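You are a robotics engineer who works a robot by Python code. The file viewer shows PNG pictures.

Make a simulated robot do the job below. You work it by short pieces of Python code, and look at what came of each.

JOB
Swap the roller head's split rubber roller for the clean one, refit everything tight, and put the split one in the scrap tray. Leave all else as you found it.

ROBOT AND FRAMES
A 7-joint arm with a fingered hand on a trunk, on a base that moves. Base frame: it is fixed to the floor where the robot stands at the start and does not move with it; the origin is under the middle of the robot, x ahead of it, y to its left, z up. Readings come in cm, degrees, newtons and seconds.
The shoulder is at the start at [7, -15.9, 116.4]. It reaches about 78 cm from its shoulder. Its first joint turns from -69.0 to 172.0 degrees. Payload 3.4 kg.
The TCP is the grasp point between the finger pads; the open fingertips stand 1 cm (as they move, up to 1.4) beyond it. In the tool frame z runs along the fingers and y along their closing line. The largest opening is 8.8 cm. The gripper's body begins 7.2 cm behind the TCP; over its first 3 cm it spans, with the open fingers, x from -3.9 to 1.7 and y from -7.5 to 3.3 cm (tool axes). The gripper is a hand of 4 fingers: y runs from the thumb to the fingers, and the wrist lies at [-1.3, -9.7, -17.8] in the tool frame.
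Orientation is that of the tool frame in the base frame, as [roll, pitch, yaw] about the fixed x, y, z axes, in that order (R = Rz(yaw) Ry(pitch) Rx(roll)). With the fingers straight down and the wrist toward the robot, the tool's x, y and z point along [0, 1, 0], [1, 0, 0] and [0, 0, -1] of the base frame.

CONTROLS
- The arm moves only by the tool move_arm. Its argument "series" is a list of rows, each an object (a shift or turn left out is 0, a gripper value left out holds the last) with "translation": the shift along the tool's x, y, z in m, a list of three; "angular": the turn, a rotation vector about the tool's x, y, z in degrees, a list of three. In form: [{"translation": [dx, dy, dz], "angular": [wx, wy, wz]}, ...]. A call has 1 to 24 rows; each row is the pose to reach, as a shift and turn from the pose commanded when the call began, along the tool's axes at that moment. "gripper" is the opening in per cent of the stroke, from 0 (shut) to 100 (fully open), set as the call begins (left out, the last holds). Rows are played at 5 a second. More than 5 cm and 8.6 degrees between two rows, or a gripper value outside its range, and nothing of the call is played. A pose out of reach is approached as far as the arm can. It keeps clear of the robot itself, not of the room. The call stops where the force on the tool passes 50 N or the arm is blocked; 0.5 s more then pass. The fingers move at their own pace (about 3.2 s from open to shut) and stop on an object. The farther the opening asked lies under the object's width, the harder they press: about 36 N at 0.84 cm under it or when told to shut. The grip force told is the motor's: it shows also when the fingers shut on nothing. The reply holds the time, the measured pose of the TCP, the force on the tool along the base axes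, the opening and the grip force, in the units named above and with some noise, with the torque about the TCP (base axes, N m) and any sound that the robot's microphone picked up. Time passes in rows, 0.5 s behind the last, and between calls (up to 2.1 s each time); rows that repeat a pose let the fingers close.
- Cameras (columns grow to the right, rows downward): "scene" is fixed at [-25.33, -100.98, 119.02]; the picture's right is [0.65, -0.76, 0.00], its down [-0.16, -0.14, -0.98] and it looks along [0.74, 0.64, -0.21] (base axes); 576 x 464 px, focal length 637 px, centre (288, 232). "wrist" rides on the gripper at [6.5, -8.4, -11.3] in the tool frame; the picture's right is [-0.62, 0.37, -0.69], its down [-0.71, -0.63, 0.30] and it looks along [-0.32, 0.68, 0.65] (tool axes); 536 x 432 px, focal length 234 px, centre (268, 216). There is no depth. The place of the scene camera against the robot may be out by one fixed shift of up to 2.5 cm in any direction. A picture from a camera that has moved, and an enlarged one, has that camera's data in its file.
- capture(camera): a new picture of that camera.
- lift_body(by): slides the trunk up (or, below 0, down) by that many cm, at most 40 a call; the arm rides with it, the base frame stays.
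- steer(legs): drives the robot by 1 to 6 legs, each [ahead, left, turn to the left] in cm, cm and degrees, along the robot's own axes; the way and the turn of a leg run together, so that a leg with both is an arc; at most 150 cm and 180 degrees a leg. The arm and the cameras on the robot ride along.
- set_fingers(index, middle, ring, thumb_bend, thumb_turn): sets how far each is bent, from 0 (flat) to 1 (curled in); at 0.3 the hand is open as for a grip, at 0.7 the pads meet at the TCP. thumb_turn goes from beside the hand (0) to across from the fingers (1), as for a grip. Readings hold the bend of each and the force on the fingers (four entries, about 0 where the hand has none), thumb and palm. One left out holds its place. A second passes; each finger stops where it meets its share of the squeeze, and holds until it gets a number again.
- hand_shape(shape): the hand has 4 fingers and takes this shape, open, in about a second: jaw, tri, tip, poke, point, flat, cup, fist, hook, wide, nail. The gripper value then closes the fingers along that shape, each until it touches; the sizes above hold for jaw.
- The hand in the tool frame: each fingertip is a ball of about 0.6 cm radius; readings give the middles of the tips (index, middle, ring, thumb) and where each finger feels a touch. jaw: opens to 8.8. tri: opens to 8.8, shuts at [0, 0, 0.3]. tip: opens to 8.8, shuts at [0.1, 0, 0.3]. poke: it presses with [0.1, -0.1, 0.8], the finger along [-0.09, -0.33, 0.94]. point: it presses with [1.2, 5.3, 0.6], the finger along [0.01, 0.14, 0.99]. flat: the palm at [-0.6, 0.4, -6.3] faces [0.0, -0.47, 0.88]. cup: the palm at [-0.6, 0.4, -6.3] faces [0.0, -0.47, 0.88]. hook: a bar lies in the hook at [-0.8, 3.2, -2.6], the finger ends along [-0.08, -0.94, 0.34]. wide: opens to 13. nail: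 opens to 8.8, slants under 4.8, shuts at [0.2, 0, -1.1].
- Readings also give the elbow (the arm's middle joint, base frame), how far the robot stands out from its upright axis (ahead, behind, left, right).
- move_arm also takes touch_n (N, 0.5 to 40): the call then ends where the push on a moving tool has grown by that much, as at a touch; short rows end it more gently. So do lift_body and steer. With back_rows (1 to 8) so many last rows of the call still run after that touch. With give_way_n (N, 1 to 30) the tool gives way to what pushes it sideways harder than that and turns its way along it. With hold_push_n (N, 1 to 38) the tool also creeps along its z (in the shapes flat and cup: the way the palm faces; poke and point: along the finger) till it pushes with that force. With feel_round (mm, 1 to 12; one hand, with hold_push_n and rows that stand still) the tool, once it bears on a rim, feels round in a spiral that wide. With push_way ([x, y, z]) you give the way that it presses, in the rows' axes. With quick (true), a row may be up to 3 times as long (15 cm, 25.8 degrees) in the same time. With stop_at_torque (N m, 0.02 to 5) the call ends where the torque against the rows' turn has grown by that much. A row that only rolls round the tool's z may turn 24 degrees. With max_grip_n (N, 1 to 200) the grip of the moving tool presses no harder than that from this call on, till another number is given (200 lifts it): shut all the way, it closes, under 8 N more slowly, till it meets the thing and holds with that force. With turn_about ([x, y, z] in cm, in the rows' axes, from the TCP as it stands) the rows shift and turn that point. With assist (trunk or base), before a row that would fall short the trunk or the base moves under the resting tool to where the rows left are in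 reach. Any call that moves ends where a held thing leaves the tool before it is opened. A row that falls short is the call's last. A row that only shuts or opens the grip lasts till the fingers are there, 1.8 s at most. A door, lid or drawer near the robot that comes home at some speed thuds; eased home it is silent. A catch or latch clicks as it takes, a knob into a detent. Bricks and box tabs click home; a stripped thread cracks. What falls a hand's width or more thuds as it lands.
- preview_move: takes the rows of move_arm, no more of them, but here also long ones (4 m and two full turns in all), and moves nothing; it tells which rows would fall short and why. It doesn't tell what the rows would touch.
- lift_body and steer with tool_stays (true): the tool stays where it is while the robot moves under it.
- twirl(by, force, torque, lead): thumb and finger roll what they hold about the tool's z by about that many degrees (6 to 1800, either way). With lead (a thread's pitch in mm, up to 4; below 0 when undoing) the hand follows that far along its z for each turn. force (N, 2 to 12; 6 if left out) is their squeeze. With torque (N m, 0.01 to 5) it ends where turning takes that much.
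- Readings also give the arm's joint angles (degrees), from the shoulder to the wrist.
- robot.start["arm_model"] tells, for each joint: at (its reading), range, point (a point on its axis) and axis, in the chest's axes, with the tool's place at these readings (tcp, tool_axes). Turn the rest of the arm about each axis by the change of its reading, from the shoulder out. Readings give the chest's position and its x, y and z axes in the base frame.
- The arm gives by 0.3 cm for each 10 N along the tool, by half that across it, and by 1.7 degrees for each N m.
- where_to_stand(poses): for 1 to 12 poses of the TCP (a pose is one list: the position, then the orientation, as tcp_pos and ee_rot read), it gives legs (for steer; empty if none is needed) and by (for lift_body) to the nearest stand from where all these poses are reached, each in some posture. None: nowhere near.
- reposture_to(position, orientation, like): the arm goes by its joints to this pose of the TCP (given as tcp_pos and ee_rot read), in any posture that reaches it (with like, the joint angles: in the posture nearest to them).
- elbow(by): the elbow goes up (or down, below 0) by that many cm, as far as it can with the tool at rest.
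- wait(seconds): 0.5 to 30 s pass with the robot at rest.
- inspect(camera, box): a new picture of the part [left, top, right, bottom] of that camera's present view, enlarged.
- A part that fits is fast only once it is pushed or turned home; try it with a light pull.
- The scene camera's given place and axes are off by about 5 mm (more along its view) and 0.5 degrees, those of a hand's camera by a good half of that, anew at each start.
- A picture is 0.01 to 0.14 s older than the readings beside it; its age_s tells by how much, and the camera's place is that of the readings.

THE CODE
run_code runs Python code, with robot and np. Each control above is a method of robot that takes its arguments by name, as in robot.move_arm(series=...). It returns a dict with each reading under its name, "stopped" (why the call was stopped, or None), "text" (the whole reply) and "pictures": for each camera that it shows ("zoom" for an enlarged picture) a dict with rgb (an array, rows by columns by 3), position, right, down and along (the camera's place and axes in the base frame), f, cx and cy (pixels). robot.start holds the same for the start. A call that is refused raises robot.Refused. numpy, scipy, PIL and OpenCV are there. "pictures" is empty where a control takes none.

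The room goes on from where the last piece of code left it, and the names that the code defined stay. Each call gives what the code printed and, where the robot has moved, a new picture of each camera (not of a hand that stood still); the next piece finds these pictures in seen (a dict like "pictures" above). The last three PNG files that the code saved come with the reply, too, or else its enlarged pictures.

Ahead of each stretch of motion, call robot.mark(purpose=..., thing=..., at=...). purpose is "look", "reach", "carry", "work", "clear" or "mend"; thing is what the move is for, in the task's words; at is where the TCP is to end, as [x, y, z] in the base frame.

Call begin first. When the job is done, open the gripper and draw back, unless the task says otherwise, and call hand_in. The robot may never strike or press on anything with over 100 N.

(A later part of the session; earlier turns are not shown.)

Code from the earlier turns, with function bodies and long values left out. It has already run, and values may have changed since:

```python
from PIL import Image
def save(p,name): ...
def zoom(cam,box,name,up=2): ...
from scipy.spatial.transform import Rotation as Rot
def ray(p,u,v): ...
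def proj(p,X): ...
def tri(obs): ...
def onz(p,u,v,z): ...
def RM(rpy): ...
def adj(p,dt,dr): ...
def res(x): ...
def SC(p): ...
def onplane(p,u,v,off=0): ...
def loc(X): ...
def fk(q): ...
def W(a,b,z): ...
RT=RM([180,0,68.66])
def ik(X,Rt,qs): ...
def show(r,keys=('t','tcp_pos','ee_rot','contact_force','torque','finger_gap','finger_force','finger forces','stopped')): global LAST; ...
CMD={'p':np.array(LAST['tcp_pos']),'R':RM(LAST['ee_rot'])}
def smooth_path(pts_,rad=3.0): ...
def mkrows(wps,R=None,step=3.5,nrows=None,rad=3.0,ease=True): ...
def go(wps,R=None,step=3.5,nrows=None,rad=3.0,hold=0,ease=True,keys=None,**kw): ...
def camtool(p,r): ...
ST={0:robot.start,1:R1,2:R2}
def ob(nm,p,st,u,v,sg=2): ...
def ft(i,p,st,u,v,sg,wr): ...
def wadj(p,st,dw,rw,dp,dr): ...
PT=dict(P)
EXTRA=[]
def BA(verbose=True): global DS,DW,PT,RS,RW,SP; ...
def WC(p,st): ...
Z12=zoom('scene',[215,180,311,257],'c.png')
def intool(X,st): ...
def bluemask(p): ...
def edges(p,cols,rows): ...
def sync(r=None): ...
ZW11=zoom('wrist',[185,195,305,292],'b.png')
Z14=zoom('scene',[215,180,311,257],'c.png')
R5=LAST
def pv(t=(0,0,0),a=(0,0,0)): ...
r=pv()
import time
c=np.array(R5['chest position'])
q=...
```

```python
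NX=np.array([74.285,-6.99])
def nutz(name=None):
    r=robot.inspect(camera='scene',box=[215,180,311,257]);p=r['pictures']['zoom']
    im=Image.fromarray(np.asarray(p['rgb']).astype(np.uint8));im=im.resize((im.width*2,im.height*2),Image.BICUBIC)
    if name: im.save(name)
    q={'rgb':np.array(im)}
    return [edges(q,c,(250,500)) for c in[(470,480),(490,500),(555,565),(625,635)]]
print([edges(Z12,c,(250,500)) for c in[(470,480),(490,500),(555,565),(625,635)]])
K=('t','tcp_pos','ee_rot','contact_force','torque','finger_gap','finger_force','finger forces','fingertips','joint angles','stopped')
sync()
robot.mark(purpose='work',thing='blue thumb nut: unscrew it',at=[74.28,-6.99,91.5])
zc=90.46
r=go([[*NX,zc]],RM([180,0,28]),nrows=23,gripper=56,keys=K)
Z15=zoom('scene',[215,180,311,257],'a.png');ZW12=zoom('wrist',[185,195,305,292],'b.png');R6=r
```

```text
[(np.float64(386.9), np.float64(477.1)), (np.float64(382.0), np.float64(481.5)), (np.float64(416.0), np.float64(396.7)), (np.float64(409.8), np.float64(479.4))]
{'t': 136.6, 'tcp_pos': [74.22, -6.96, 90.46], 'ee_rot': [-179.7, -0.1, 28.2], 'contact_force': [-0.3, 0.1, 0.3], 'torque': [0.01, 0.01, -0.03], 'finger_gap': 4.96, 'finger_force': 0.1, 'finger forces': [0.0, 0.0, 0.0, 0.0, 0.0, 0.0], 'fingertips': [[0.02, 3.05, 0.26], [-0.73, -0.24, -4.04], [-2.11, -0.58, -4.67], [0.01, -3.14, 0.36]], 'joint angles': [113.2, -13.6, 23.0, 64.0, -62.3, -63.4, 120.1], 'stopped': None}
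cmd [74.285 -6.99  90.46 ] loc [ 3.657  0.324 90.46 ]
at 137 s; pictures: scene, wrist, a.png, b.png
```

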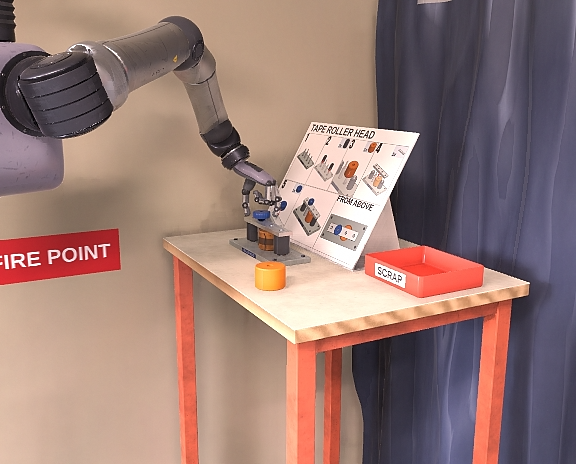

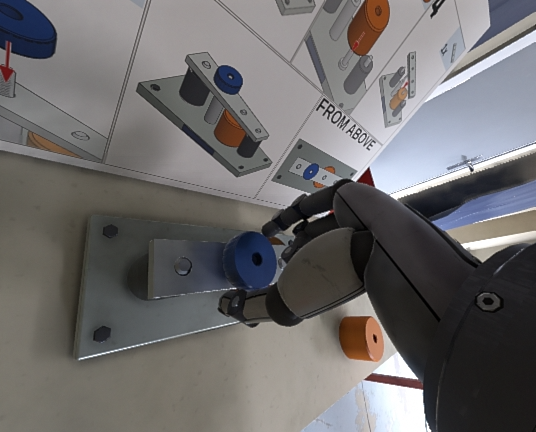

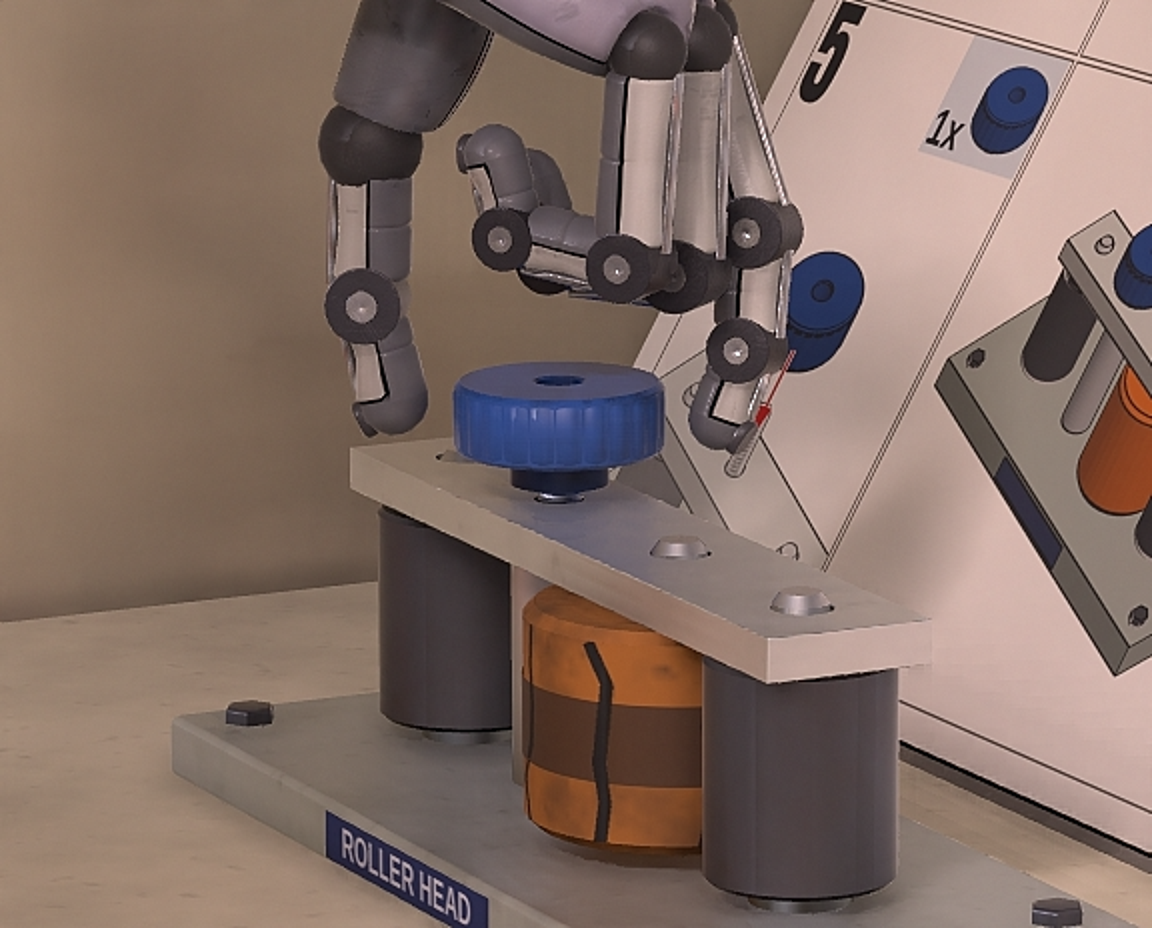

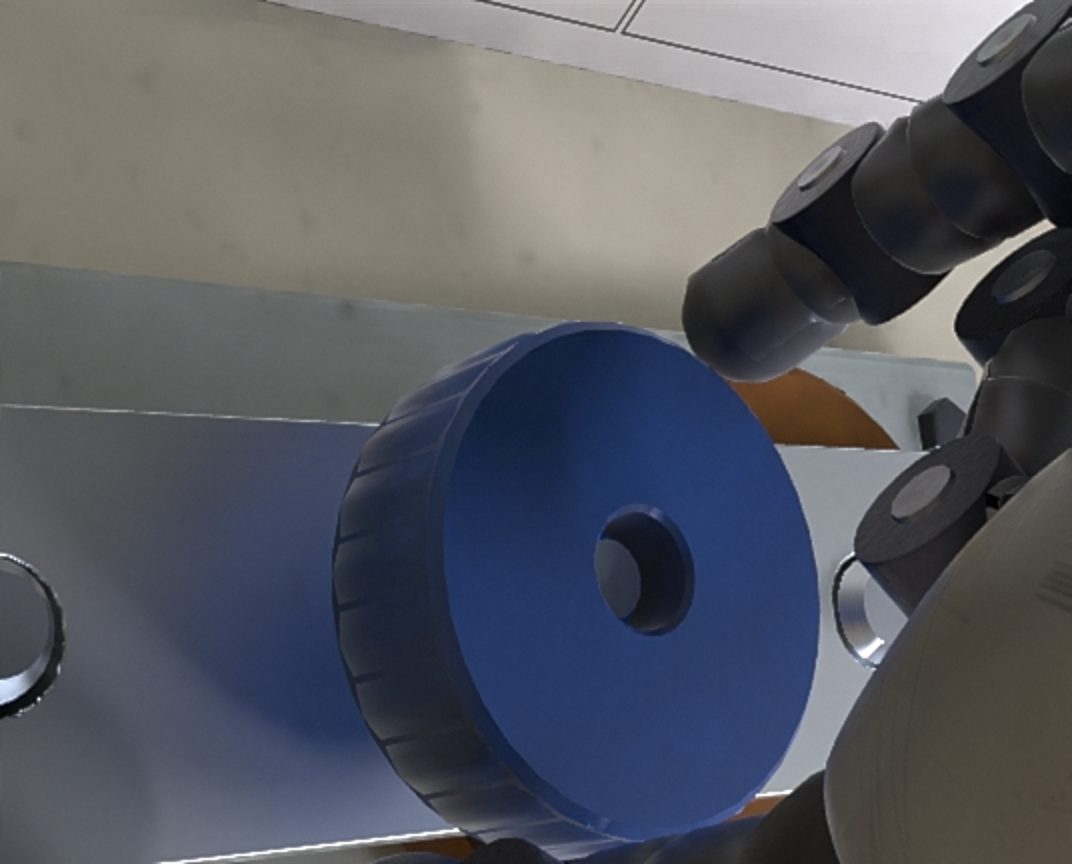

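```python
ST[6]=R6
ZW13=zoom('wrist',[310,298,410,378],'a.png');ZW14=zoom('wrist',[60,205,260,366],'b.png')
def ease(N,k=0.2):
    t=np.arange(1,N+1)/N;v=1/(1-k);return np.where(t<k,v*t*t/(2*k),np.where(t>1-k,1-v*(1-t)**2/(2*k),v*(t-k/2)))
Z0={'translation':[0,0,0],'angular':[0,0,0]}
def roll(deg,dz,N,pre=1,**kw):
    rows=[Z0]*pre+[{'translation':[0,0,float(dz*u/100)],'angular':[0,0,float(deg*u)]} for u in ease(N)]
    r=robot.move_arm(series=rows,**kw)
    if r['stopped']: sync(r)
    else:
        CMD['p']=CMD['p']+CMD['R']@[0,0,dz];CMD['R']=CMD['R']@Rot.from_rotvec([0,0,np.radians(deg)]).as_matrix()
    return r
r=show(roll(-144,-0.05,18,gripper=0,max_grip_n=8,stop_at_torque=0.3),None)
print(nutz('c.png'))
```

```text
t: 142.0
tcp_pos: [74.28, -6.91, 90.47]
ee_rot: [179.8, -0.1, 171.9]
contact_force: [-0.6, 0.3, 0.2]
torque: [-0.02, -0.02, -0.03]
finger_gap: 3.08
finger_force: 7.6
shape: tip
bend: [0.55, 1.0, 1.0, 0.56, 1.0]
finger forces: [7.9, 0.1, 0.0, 0.0, 7.5, 0.0]
fingertips: [[0.01, 2.18, 0.31], [-0.76, -0.19, -4.93], [-2.1, -0.41, -5.51], [-0.02, -2.29, 0.31]]
touch: [[0.1, 1.89, 0.23], -, -, [-0.06, -1.92, 0.2]]
joint angles: [110.8, -4.9, -1.7, 58.0, -129.8, 55.9, 71.7]
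elbow: [48.86, -17.45, 123.69]
joints allow a turn about the tool's z of: [170.0, -20.0]
trunk travel left (down, up): [-78.7, 5.3]
robot x, y, heading: [15.34, -3.94, -0.0]
stands out: [64.4, 25.8, 25.2, 25.2]
chest position: [15.03, -4.01, 116.53]
chest axes: [[1.0, -0.0004, -0.0011], [0.0004, 1.0, 0.0006], [0.0011, -0.0006, 1.0]]
[(np.float64(367.9), np.float64(458.3)), (np.float64(392.9), np.float64(462.6)), (np.float64(397.1), np.float64(466.4)), (np.float64(431.8), np.float64(330.7))]
at 142 s; pictures: scene, wrist, a.png, b.png, c.png
```

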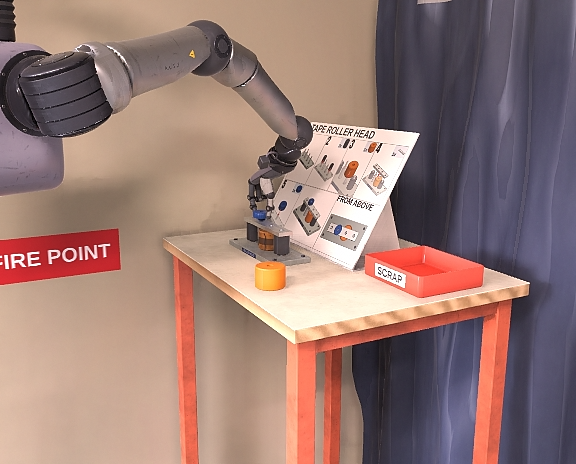

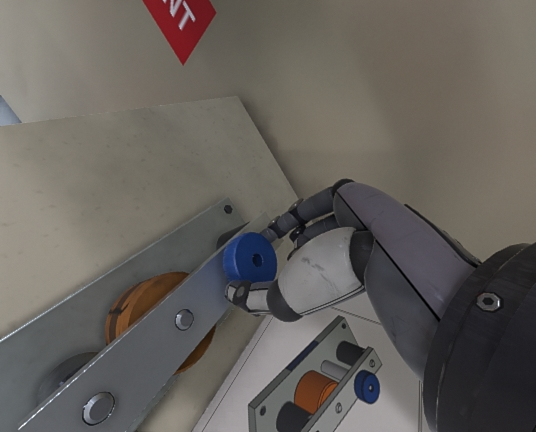

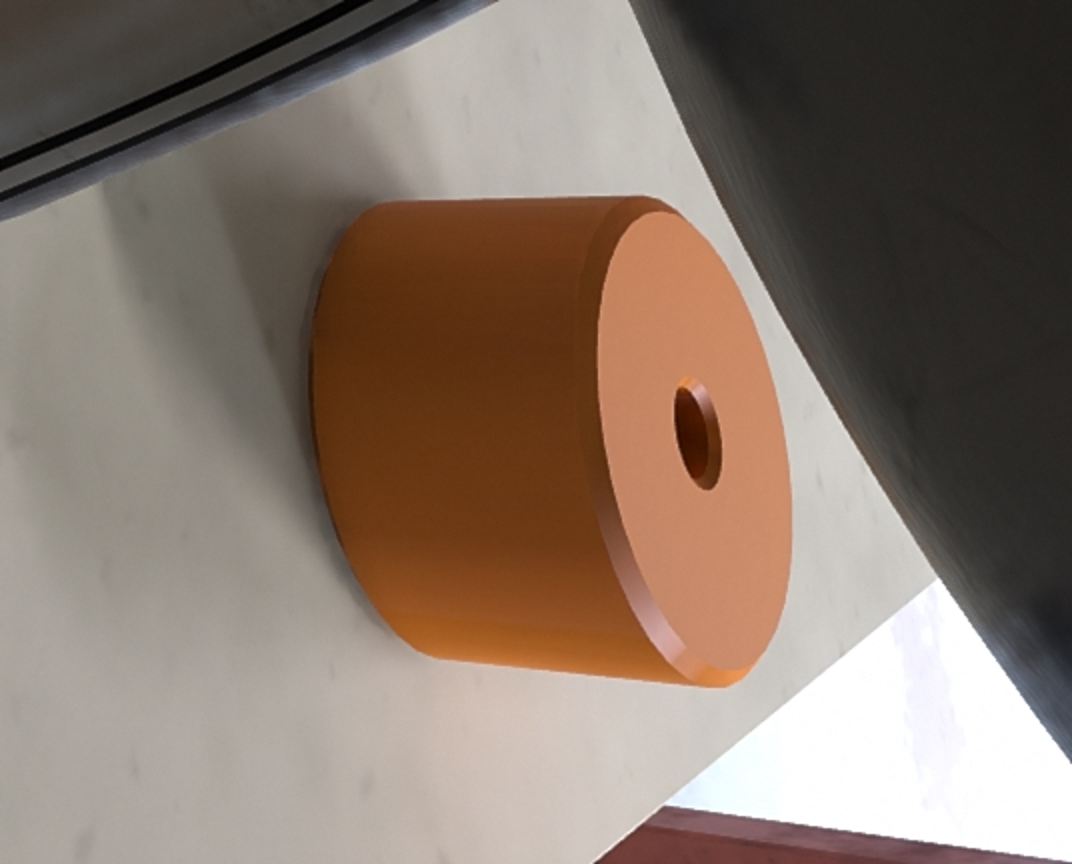

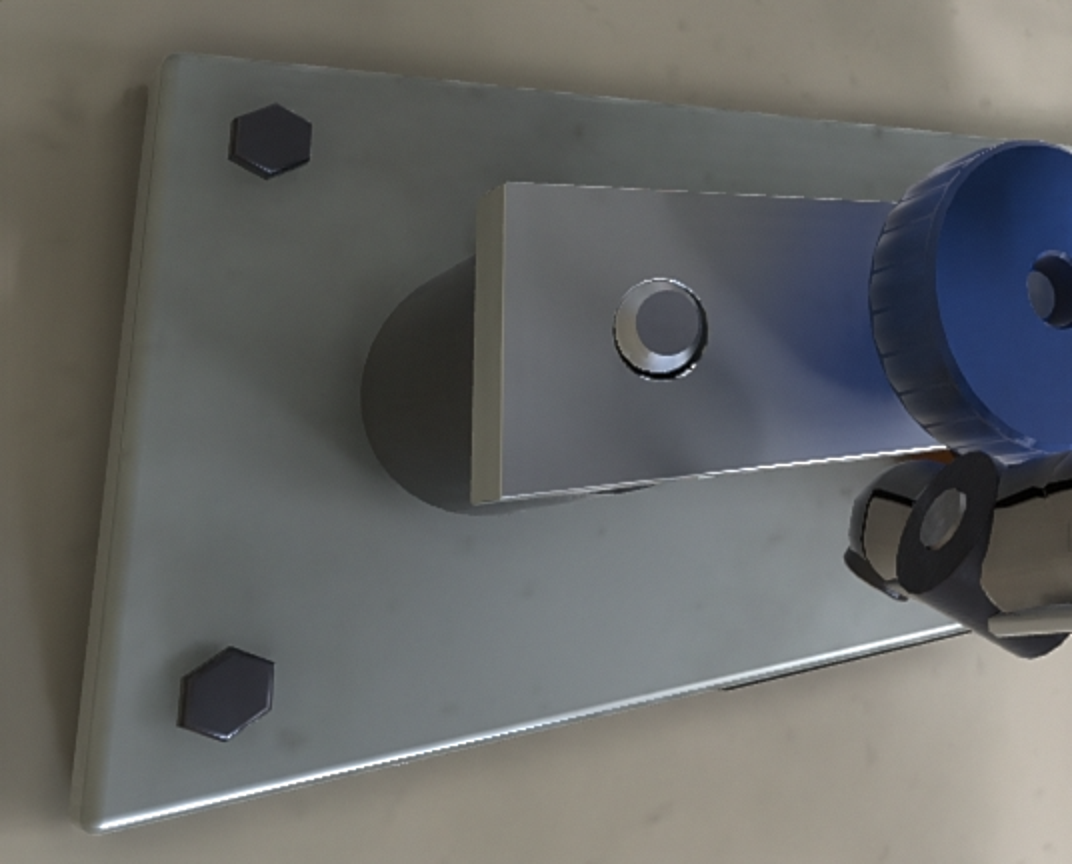

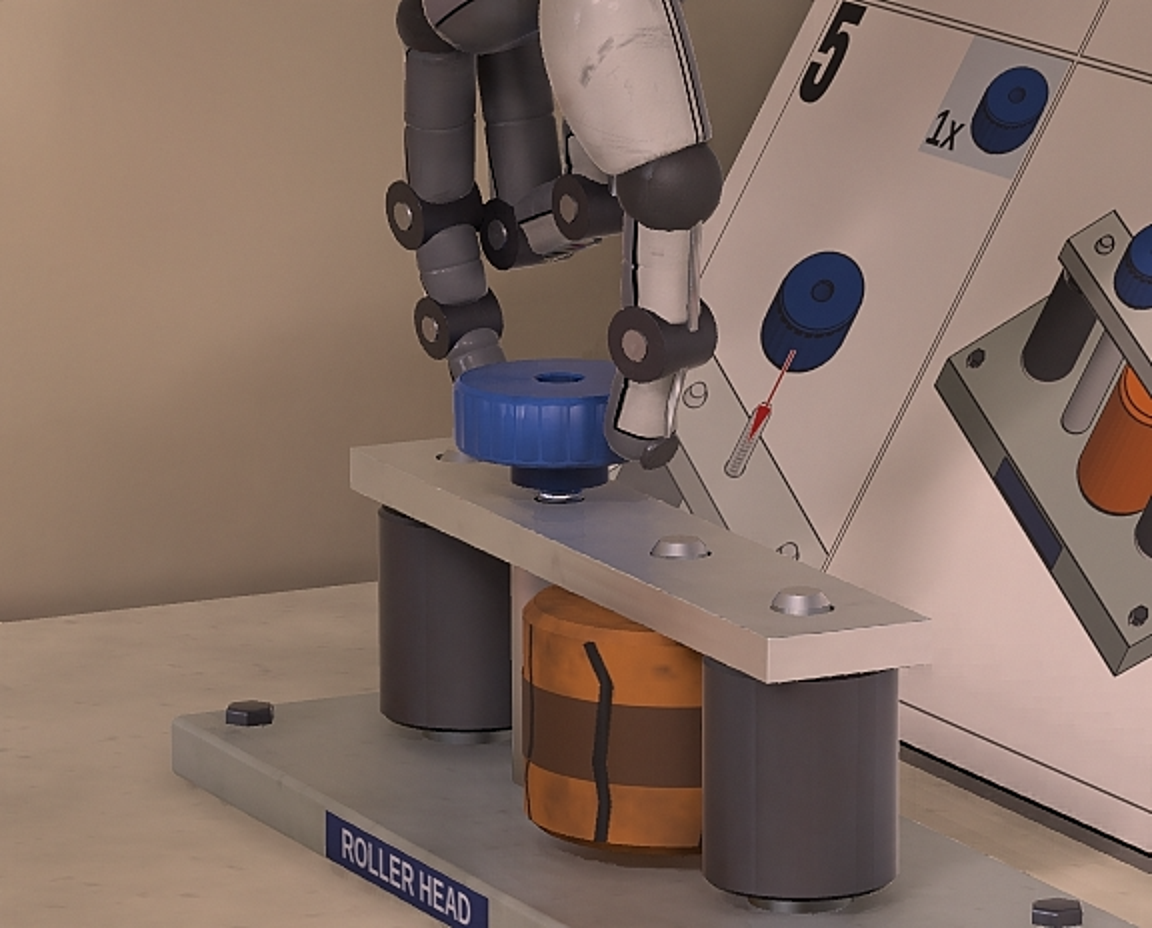

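```python
def nuth(name=None):
    e=nutz(name);return ((477.1-e[0][1])+(481.5-e[1][1]))/2*0.0186
h=nuth();print(h)
def unscrew(nmax):
    global h
    for i in range(nmax):
        r=roll(144,0.1,12,gripper=56)
        if r['stopped']: show(r,None);break
        h1=nuth()
        r=roll(-144,-0.15,16,gripper=0,max_grip_n=8,stop_at_torque=0.3);globals()['LAST']=r
        h2=nuth('c.png')
        print(round(h1,3),round(h2,3),{k:r.get(k) for k in('t','tcp_pos','contact_force','torque','finger_gap','touch','stopped','sound')})
        d=h2-h;h=h2
        if r['stopped'] or abs(d-0.05)>0.035: print('deviation',d);break
unscrew(6)
```

```text
0.35060999999999987
0.344 0.416 {'t': 151.1, 'tcp_pos': [74.3, -6.93, 90.5], 'contact_force': [1.9, 2.5, -2.8], 'torque': [0.02, -0.03, -0.03], 'finger_gap': 3.14, 'touch': [[0.0, 1.79, 0.37], None, None, [-0.06, -1.85, 0.23]], 'stopped': None, 'sound': None}
0.416 0.463 {'t': 161.4, 'tcp_pos': [74.25, -6.97, 90.5], 'contact_force': [-0.7, 0.6, -1.6], 'torque': [0.02, 0.0, -0.04], 'finger_gap': 3.13, 'touch': [[0.05, 1.93, 0.37], None, None, [-0.02, -1.84, 0.23]], 'stopped': None, 'sound': None}
0.464 0.536 {'t': 171.1, 'tcp_pos': [74.19, -6.97, 90.62], 'contact_force': [-0.2, 0.9, -0.2], 'torque': [0.0, 0.0, -0.02], 'finger_gap': 3.26, 'touch': [[-0.05, 1.8, 0.35], None, None, [-0.02, -1.93, 0.28]], 'stopped': None, 'sound': None}
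0.508 0.674 {'t': 180.6, 'tcp_pos': [74.26, -7.04, 90.79], 'contact_force': [0.2, 1.5, -0.5], 'torque': [-0.02, -0.01, -0.01], 'finger_gap': 3.01, 'touch': [[0.04, 1.9, 0.35], None, None, [-0.16, -1.96, 0.33]], 'stopped': None, 'sound': None}
deviation 0.13856999999999975
at 181 s; pictures: scene, wrist, c.png
```

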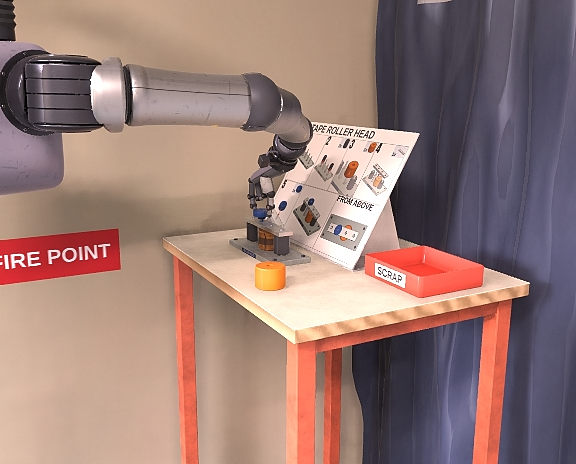

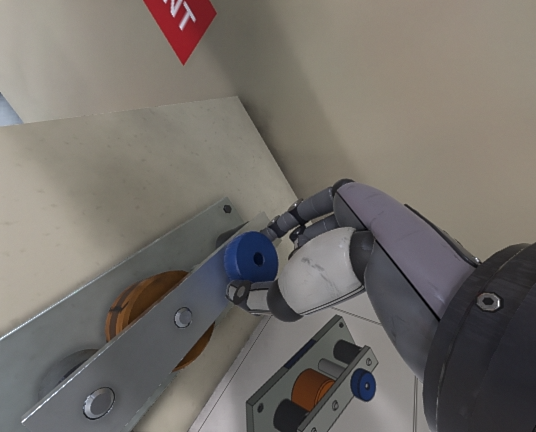

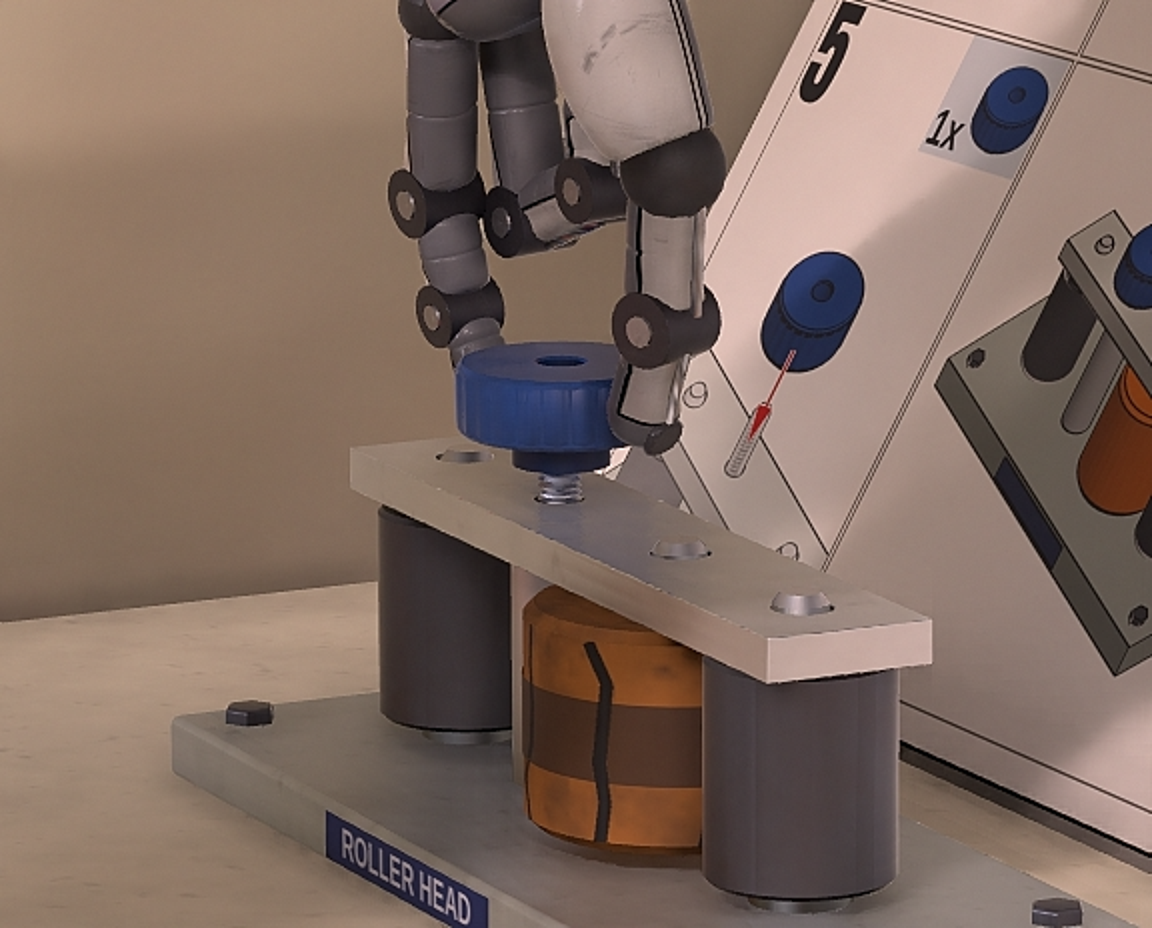

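```python
NUTSPOT=W(11.5,-9.5,83.55)
robot.mark(purpose='carry',thing='blue thumb nut: off the stud and onto the table',at=list(NUTSPOT))
r=go([CMD['p']+[0,0,2.6]],step=0.6,touch_n=5,keys=K)
Z16=zoom('scene',[215,170,311,247],'a.png');ZW15=zoom('wrist',[185,195,305,292],'b.png');R7=r
```

```text
{'t': 182.4, 'tcp_pos': [74.31, -7.09, 93.36], 'ee_rot': [179.9, 0.2, 172.0], 'contact_force': [-0.1, 0.6, -0.2], 'torque': [0.02, 0.0, 0.0], 'finger_gap': 3.01, 'finger_force': 7.9, 'finger forces': [7.7, 0.1, 0.1, 0.0, 7.6, 0.1], 'fingertips': [[-0.04, 2.22, 0.4], [-0.66, -0.25, -4.93], [-2.06, -0.26, -5.62], [0.02, -2.29, 0.28]], 'joint angles': [91.6, 26.5, 75.3, 59.9, -48.8, -57.1, -62.6], 'stopped': None}
cmd [74.285 -6.99  93.31 ] loc [ 3.568  0.455 93.36 ]
at 182 s; pictures: scene, wrist, a.png, b.png
```

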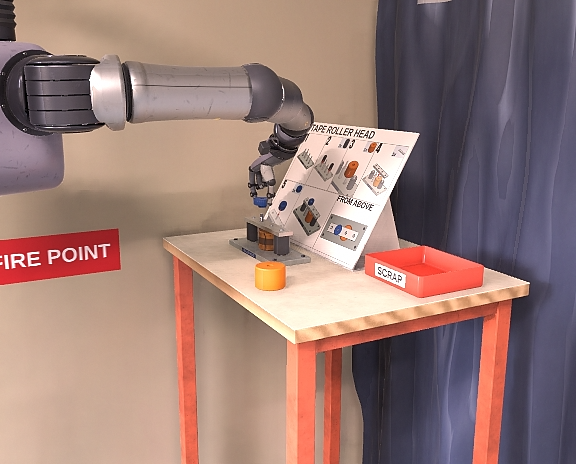

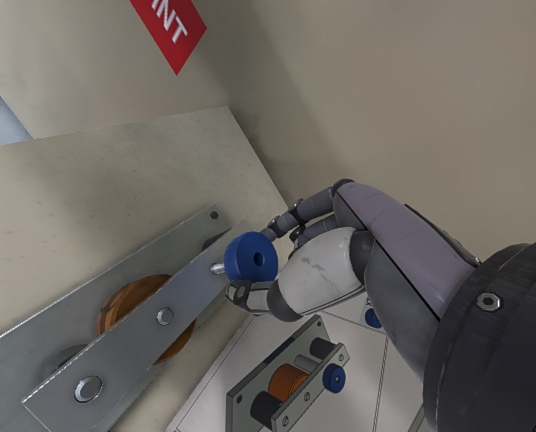

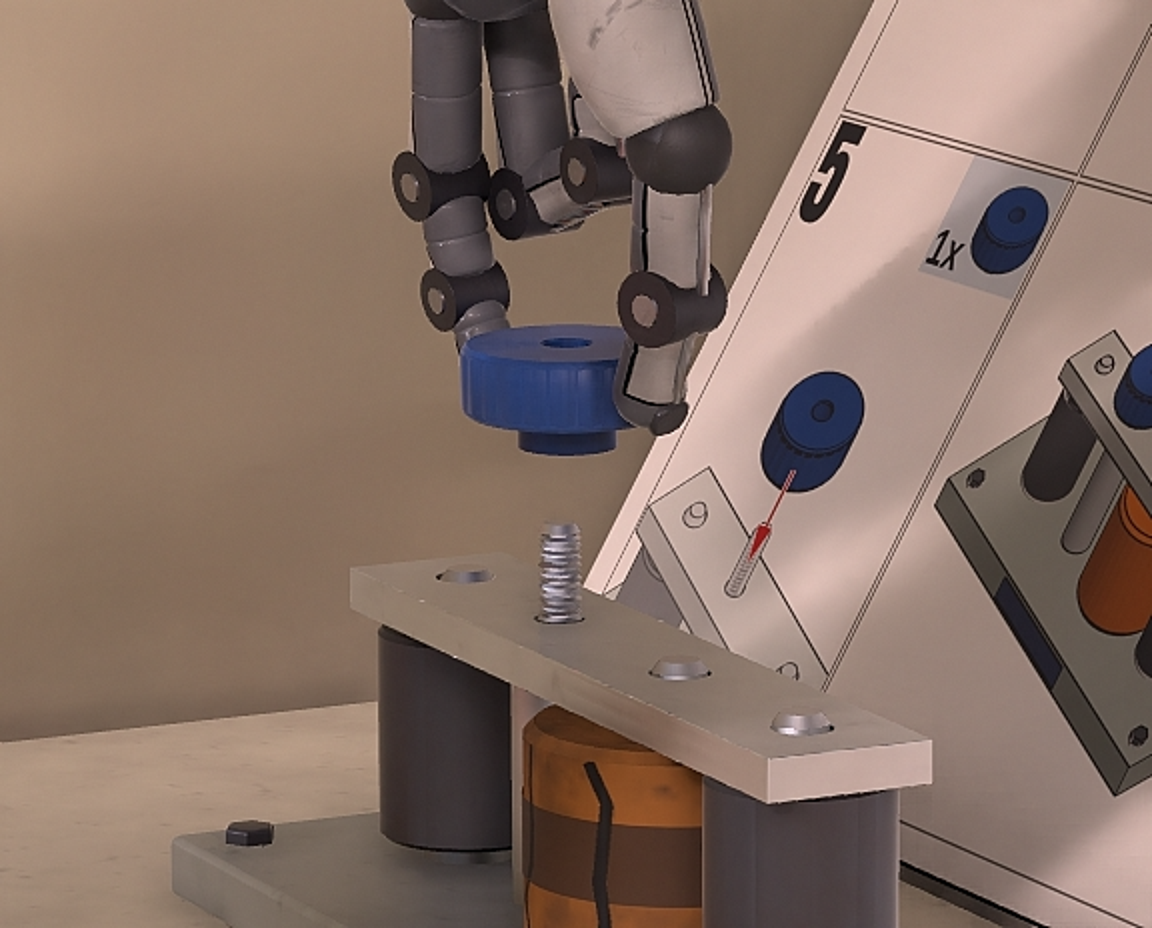

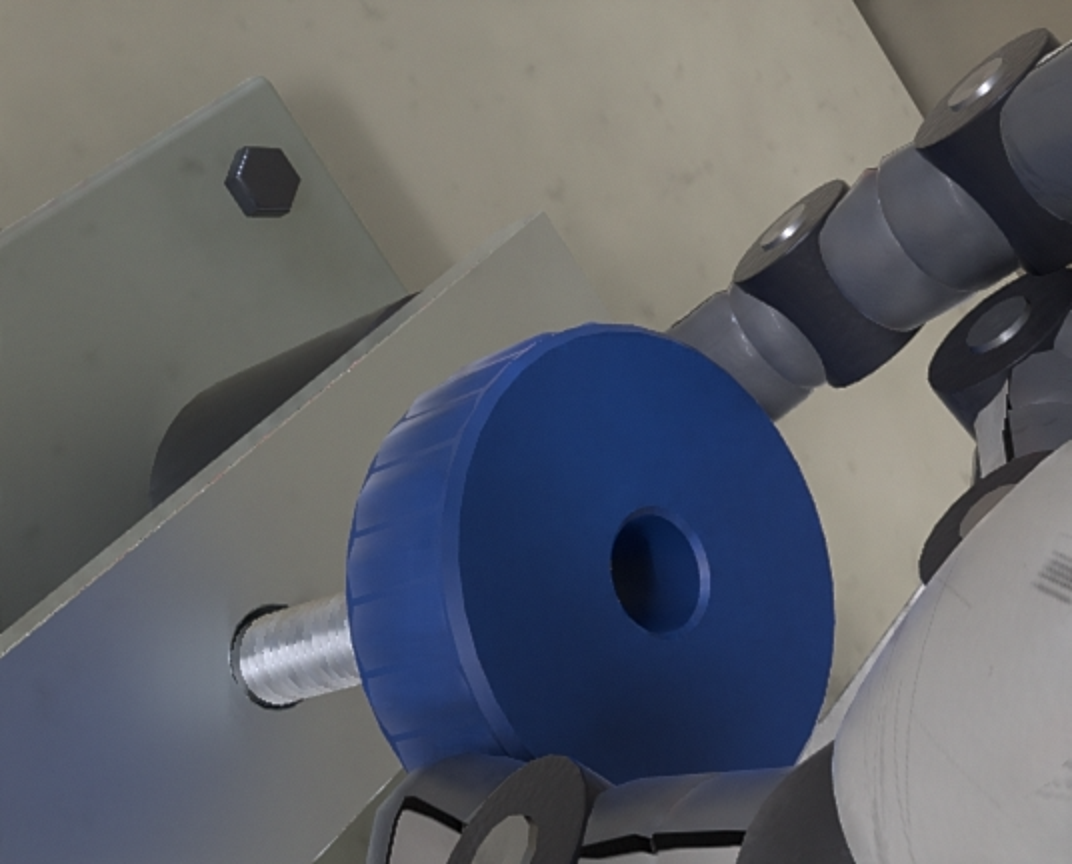

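```python
ST[7]=R7
wps=[W(11.5,-9.5,93.3),W(11.5,-9.5,84.3)]
rows,_,_=mkrows(wps,RT,nrows=17);t=robot.preview_move(series=rows)['text'];print(t)
if t.startswith('every'):
    r=go(wps,RT,nrows=17,keys=K)
    r=go([W(11.5,-9.5,83.3)],nrows=7,ease=False,touch_n=1.5,keys=K)
    Z17=zoom('scene',[170,195,266,272],'a.png');ZW16=zoom('wrist',[185,195,305,292],'b.png');R8=r
```

```text
every row is in reach
fingertips at the last pose, as now bent (base frame): [[69.9, 3.1, 83.9], [67.4, 3.3, 89.2], [66.8, 2.0, 89.9], [65.8, 4.7, 84.0]]
{'t': 186.3, 'tcp_pos': [67.8, 3.91, 84.27], 'ee_rot': [179.9, 0.0, 69.0], 'contact_force': [0.5, 0.1, -0.9], 'torque': [-0.03, 0.0, 0.03], 'finger_gap': 3.01, 'finger_force': 8.6, 'finger forces': [7.5, 0.1, 0.0, 0.0, 7.6, 0.1], 'fingertips': [[-0.04, 2.22, 0.4], [-0.66, -0.25, -4.93], [-2.06, -0.26, -5.62], [0.02, -2.29, 0.28]], 'joint angles': [107.5, -11.7, 38.2, 81.7, -101.7, -53.8, 123.0], 'stopped': None}
cmd [67.925  3.921 84.3  ] loc [11.444 -9.612 84.27 ]
{'t': 188.4, 'tcp_pos': [67.84, 3.88, 83.49], 'ee_rot': [179.9, 0.0, 68.9], 'contact_force': [0.0, 0.5, -0.2], 'torque': [-0.01, -0.02, 0.01], 'finger_gap': 3.17, 'finger_force': 8.3, 'finger forces': [7.4, 0.0, 0.1, 0.0, 7.2, 0.1], 'fingertips': [[-0.04, 2.22, 0.4], [-0.66, -0.25, -4.93], [-2.06, -0.26, -5.62], [-0.04, -2.23, 0.15]], 'joint angles': [105.9, -11.5, 38.4, 81.0, -103.1, -54.2, 123.4], 'stopped': "stopped in row 7: the force on the tool changed by as much as was asked; the commanded pose now lies on the row's line, as far along as the tool got"}
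cmd [67.84  3.88 83.49] loc [11.431 -9.564 83.49 ]
at 188 s; pictures: scene, wrist, a.png, b.png
```

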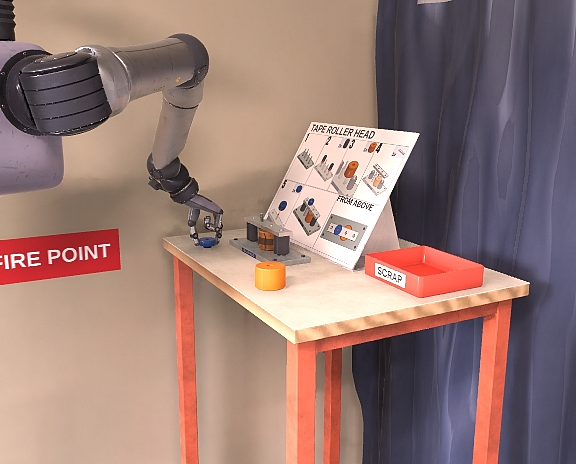

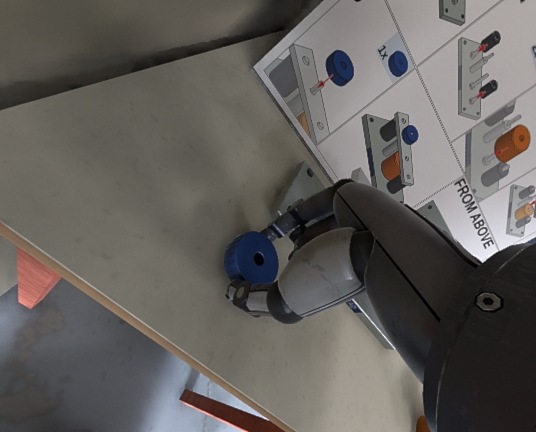

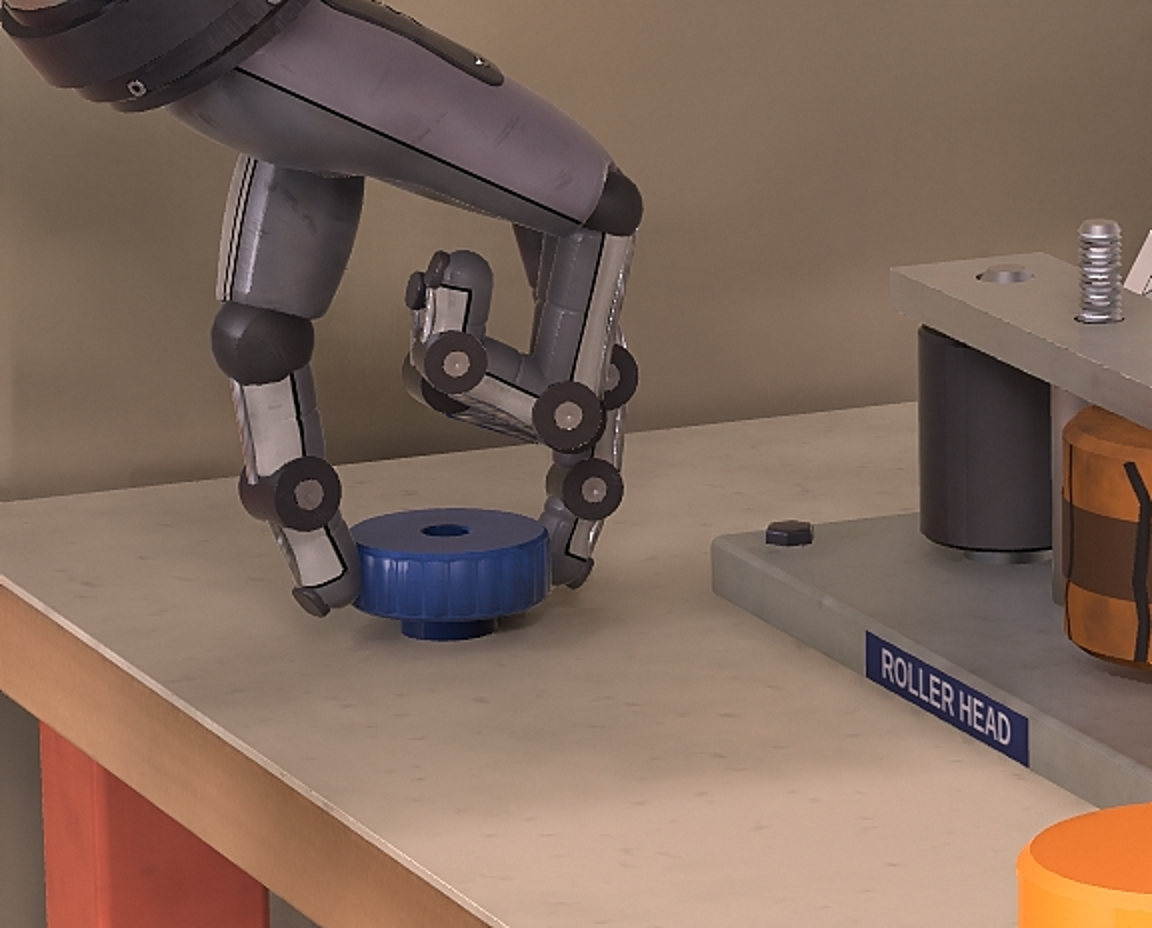

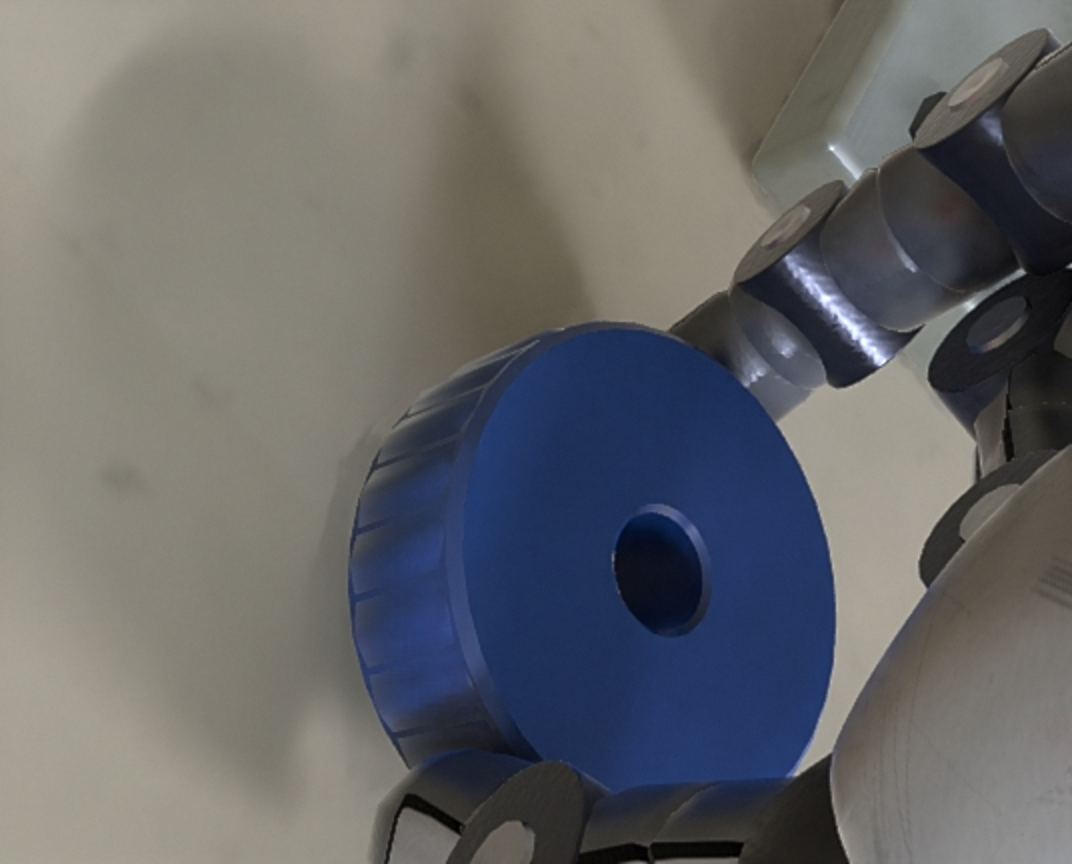

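```python
ST[8]=R8
CMD['p']=W(11.5,-9.5,83.5)
def go2(wps,R=None,pre=1,keys=K,step=3.5,nrows=None,rad=3.0,ez=True,**kw):
    rows,pe,Re=mkrows(wps,R,step,nrows,rad,ez);p0=CMD['p'].copy()
    r=robot.move_arm(series=[Z0]*pre+rows,**kw)
    if r['stopped']:
        if len(wps)==1 and R is None:
            d=(pe-p0)/np.linalg.norm(pe-p0);CMD['p']=p0+d*((np.array(r['tcp_pos'])-p0)@d)
        else: sync(r)
    else: CMD['p']=pe;CMD['R']=Re
    show(r,keys);print('cmd',CMD['p'],loc(CMD['p']),'meas',loc(np.array(r['tcp_pos'])));return r
robot.mark(purpose='clear',thing='blue thumb nut',at=list(W(11.5,-9.5,83.5)))
r=robot.move_arm(series=[Z0],gripper=58)
ZW17=zoom('wrist',[185,195,305,292],'d.png');Z18=zoom('scene',[170,195,266,272],'d.png');R8b=r
robot.mark(purpose='reach',thing='top bar of the roller head',at=list(W(0.85,0.38,88.55)))
r=go2([W(11.5,-9.5,93.5),W(0.85,0.38,93.5)],pre=0,step=3)
r=show(robot.hand_shape(shape='tri'),None);R9=r
ZW18=zoom('wrist',[45,150,345,392],'a.png');Z19=zoom('scene',[190,170,310,267],'b.png')
```

```text
{'t': 192.5, 'tcp_pos': [73.26, -9.7, 93.66], 'ee_rot': [179.9, 0.0, 69.0], 'contact_force': [-0.7, 0.4, 0.4], 'torque': [0.0, 0.01, 0.0], 'finger_gap': 4.87, 'finger_force': 0.0, 'finger forces': [0.0, 0.0, 0.0, 0.0, 0.1, 0.0], 'fingertips': [[-0.04, 3.02, 0.28], [-0.66, -0.29, -4.02], [-2.05, -0.56, -4.65], [-0.01, -3.25, 0.18]], 'joint angles': [121.5, 11.4, 35.9, 92.1, -100.1, -48.2, 105.1], 'stopped': None}
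cmd [73.251 -9.594 93.5  ] [ 0.85  0.38 93.5 ] meas [ 0.755  0.427 93.66 ]
t: 193.4
tcp_pos: [73.28, -9.71, 93.65]
ee_rot: [179.9, 0.0, 68.9]
contact_force: [-0.1, 0.1, 0.9]
torque: [-0.02, 0.0, -0.04]
finger_gap: 8.16
finger_force: 0.1
shape: tri
bend: [0.32, 0.33, 0.95, 0.33, 0.98]
finger forces: [0.1, 0.0, 0.1, 0.0, 0.0, 0.1]
fingertips: [[0.71, 4.56, 0.32], [-0.75, 4.75, 0.41], [-2.05, -0.56, -4.65], [-0.1, -5.04, 0.13]]
joint angles: [121.4, 11.4, 35.9, 92.0, -100.1, -48.2, 105.0]
elbow: [47.14, -23.66, 128.99]
trunk travel left (down, up): [-78.8, 5.2]
robot x, y, heading: [15.34, -3.94, -0.0]
stands out: [64.1, 25.8, 25.2, 26.7]
chest position: [15.15, -4.11, 116.37]
chest axes: [[1.0, -0.0004, -0.0009], [0.0004, 1.0, 0.0007], [0.0009, -0.0007, 1.0]]
at 194 s; pictures: scene, wrist, d.png, a.png, b.png
```

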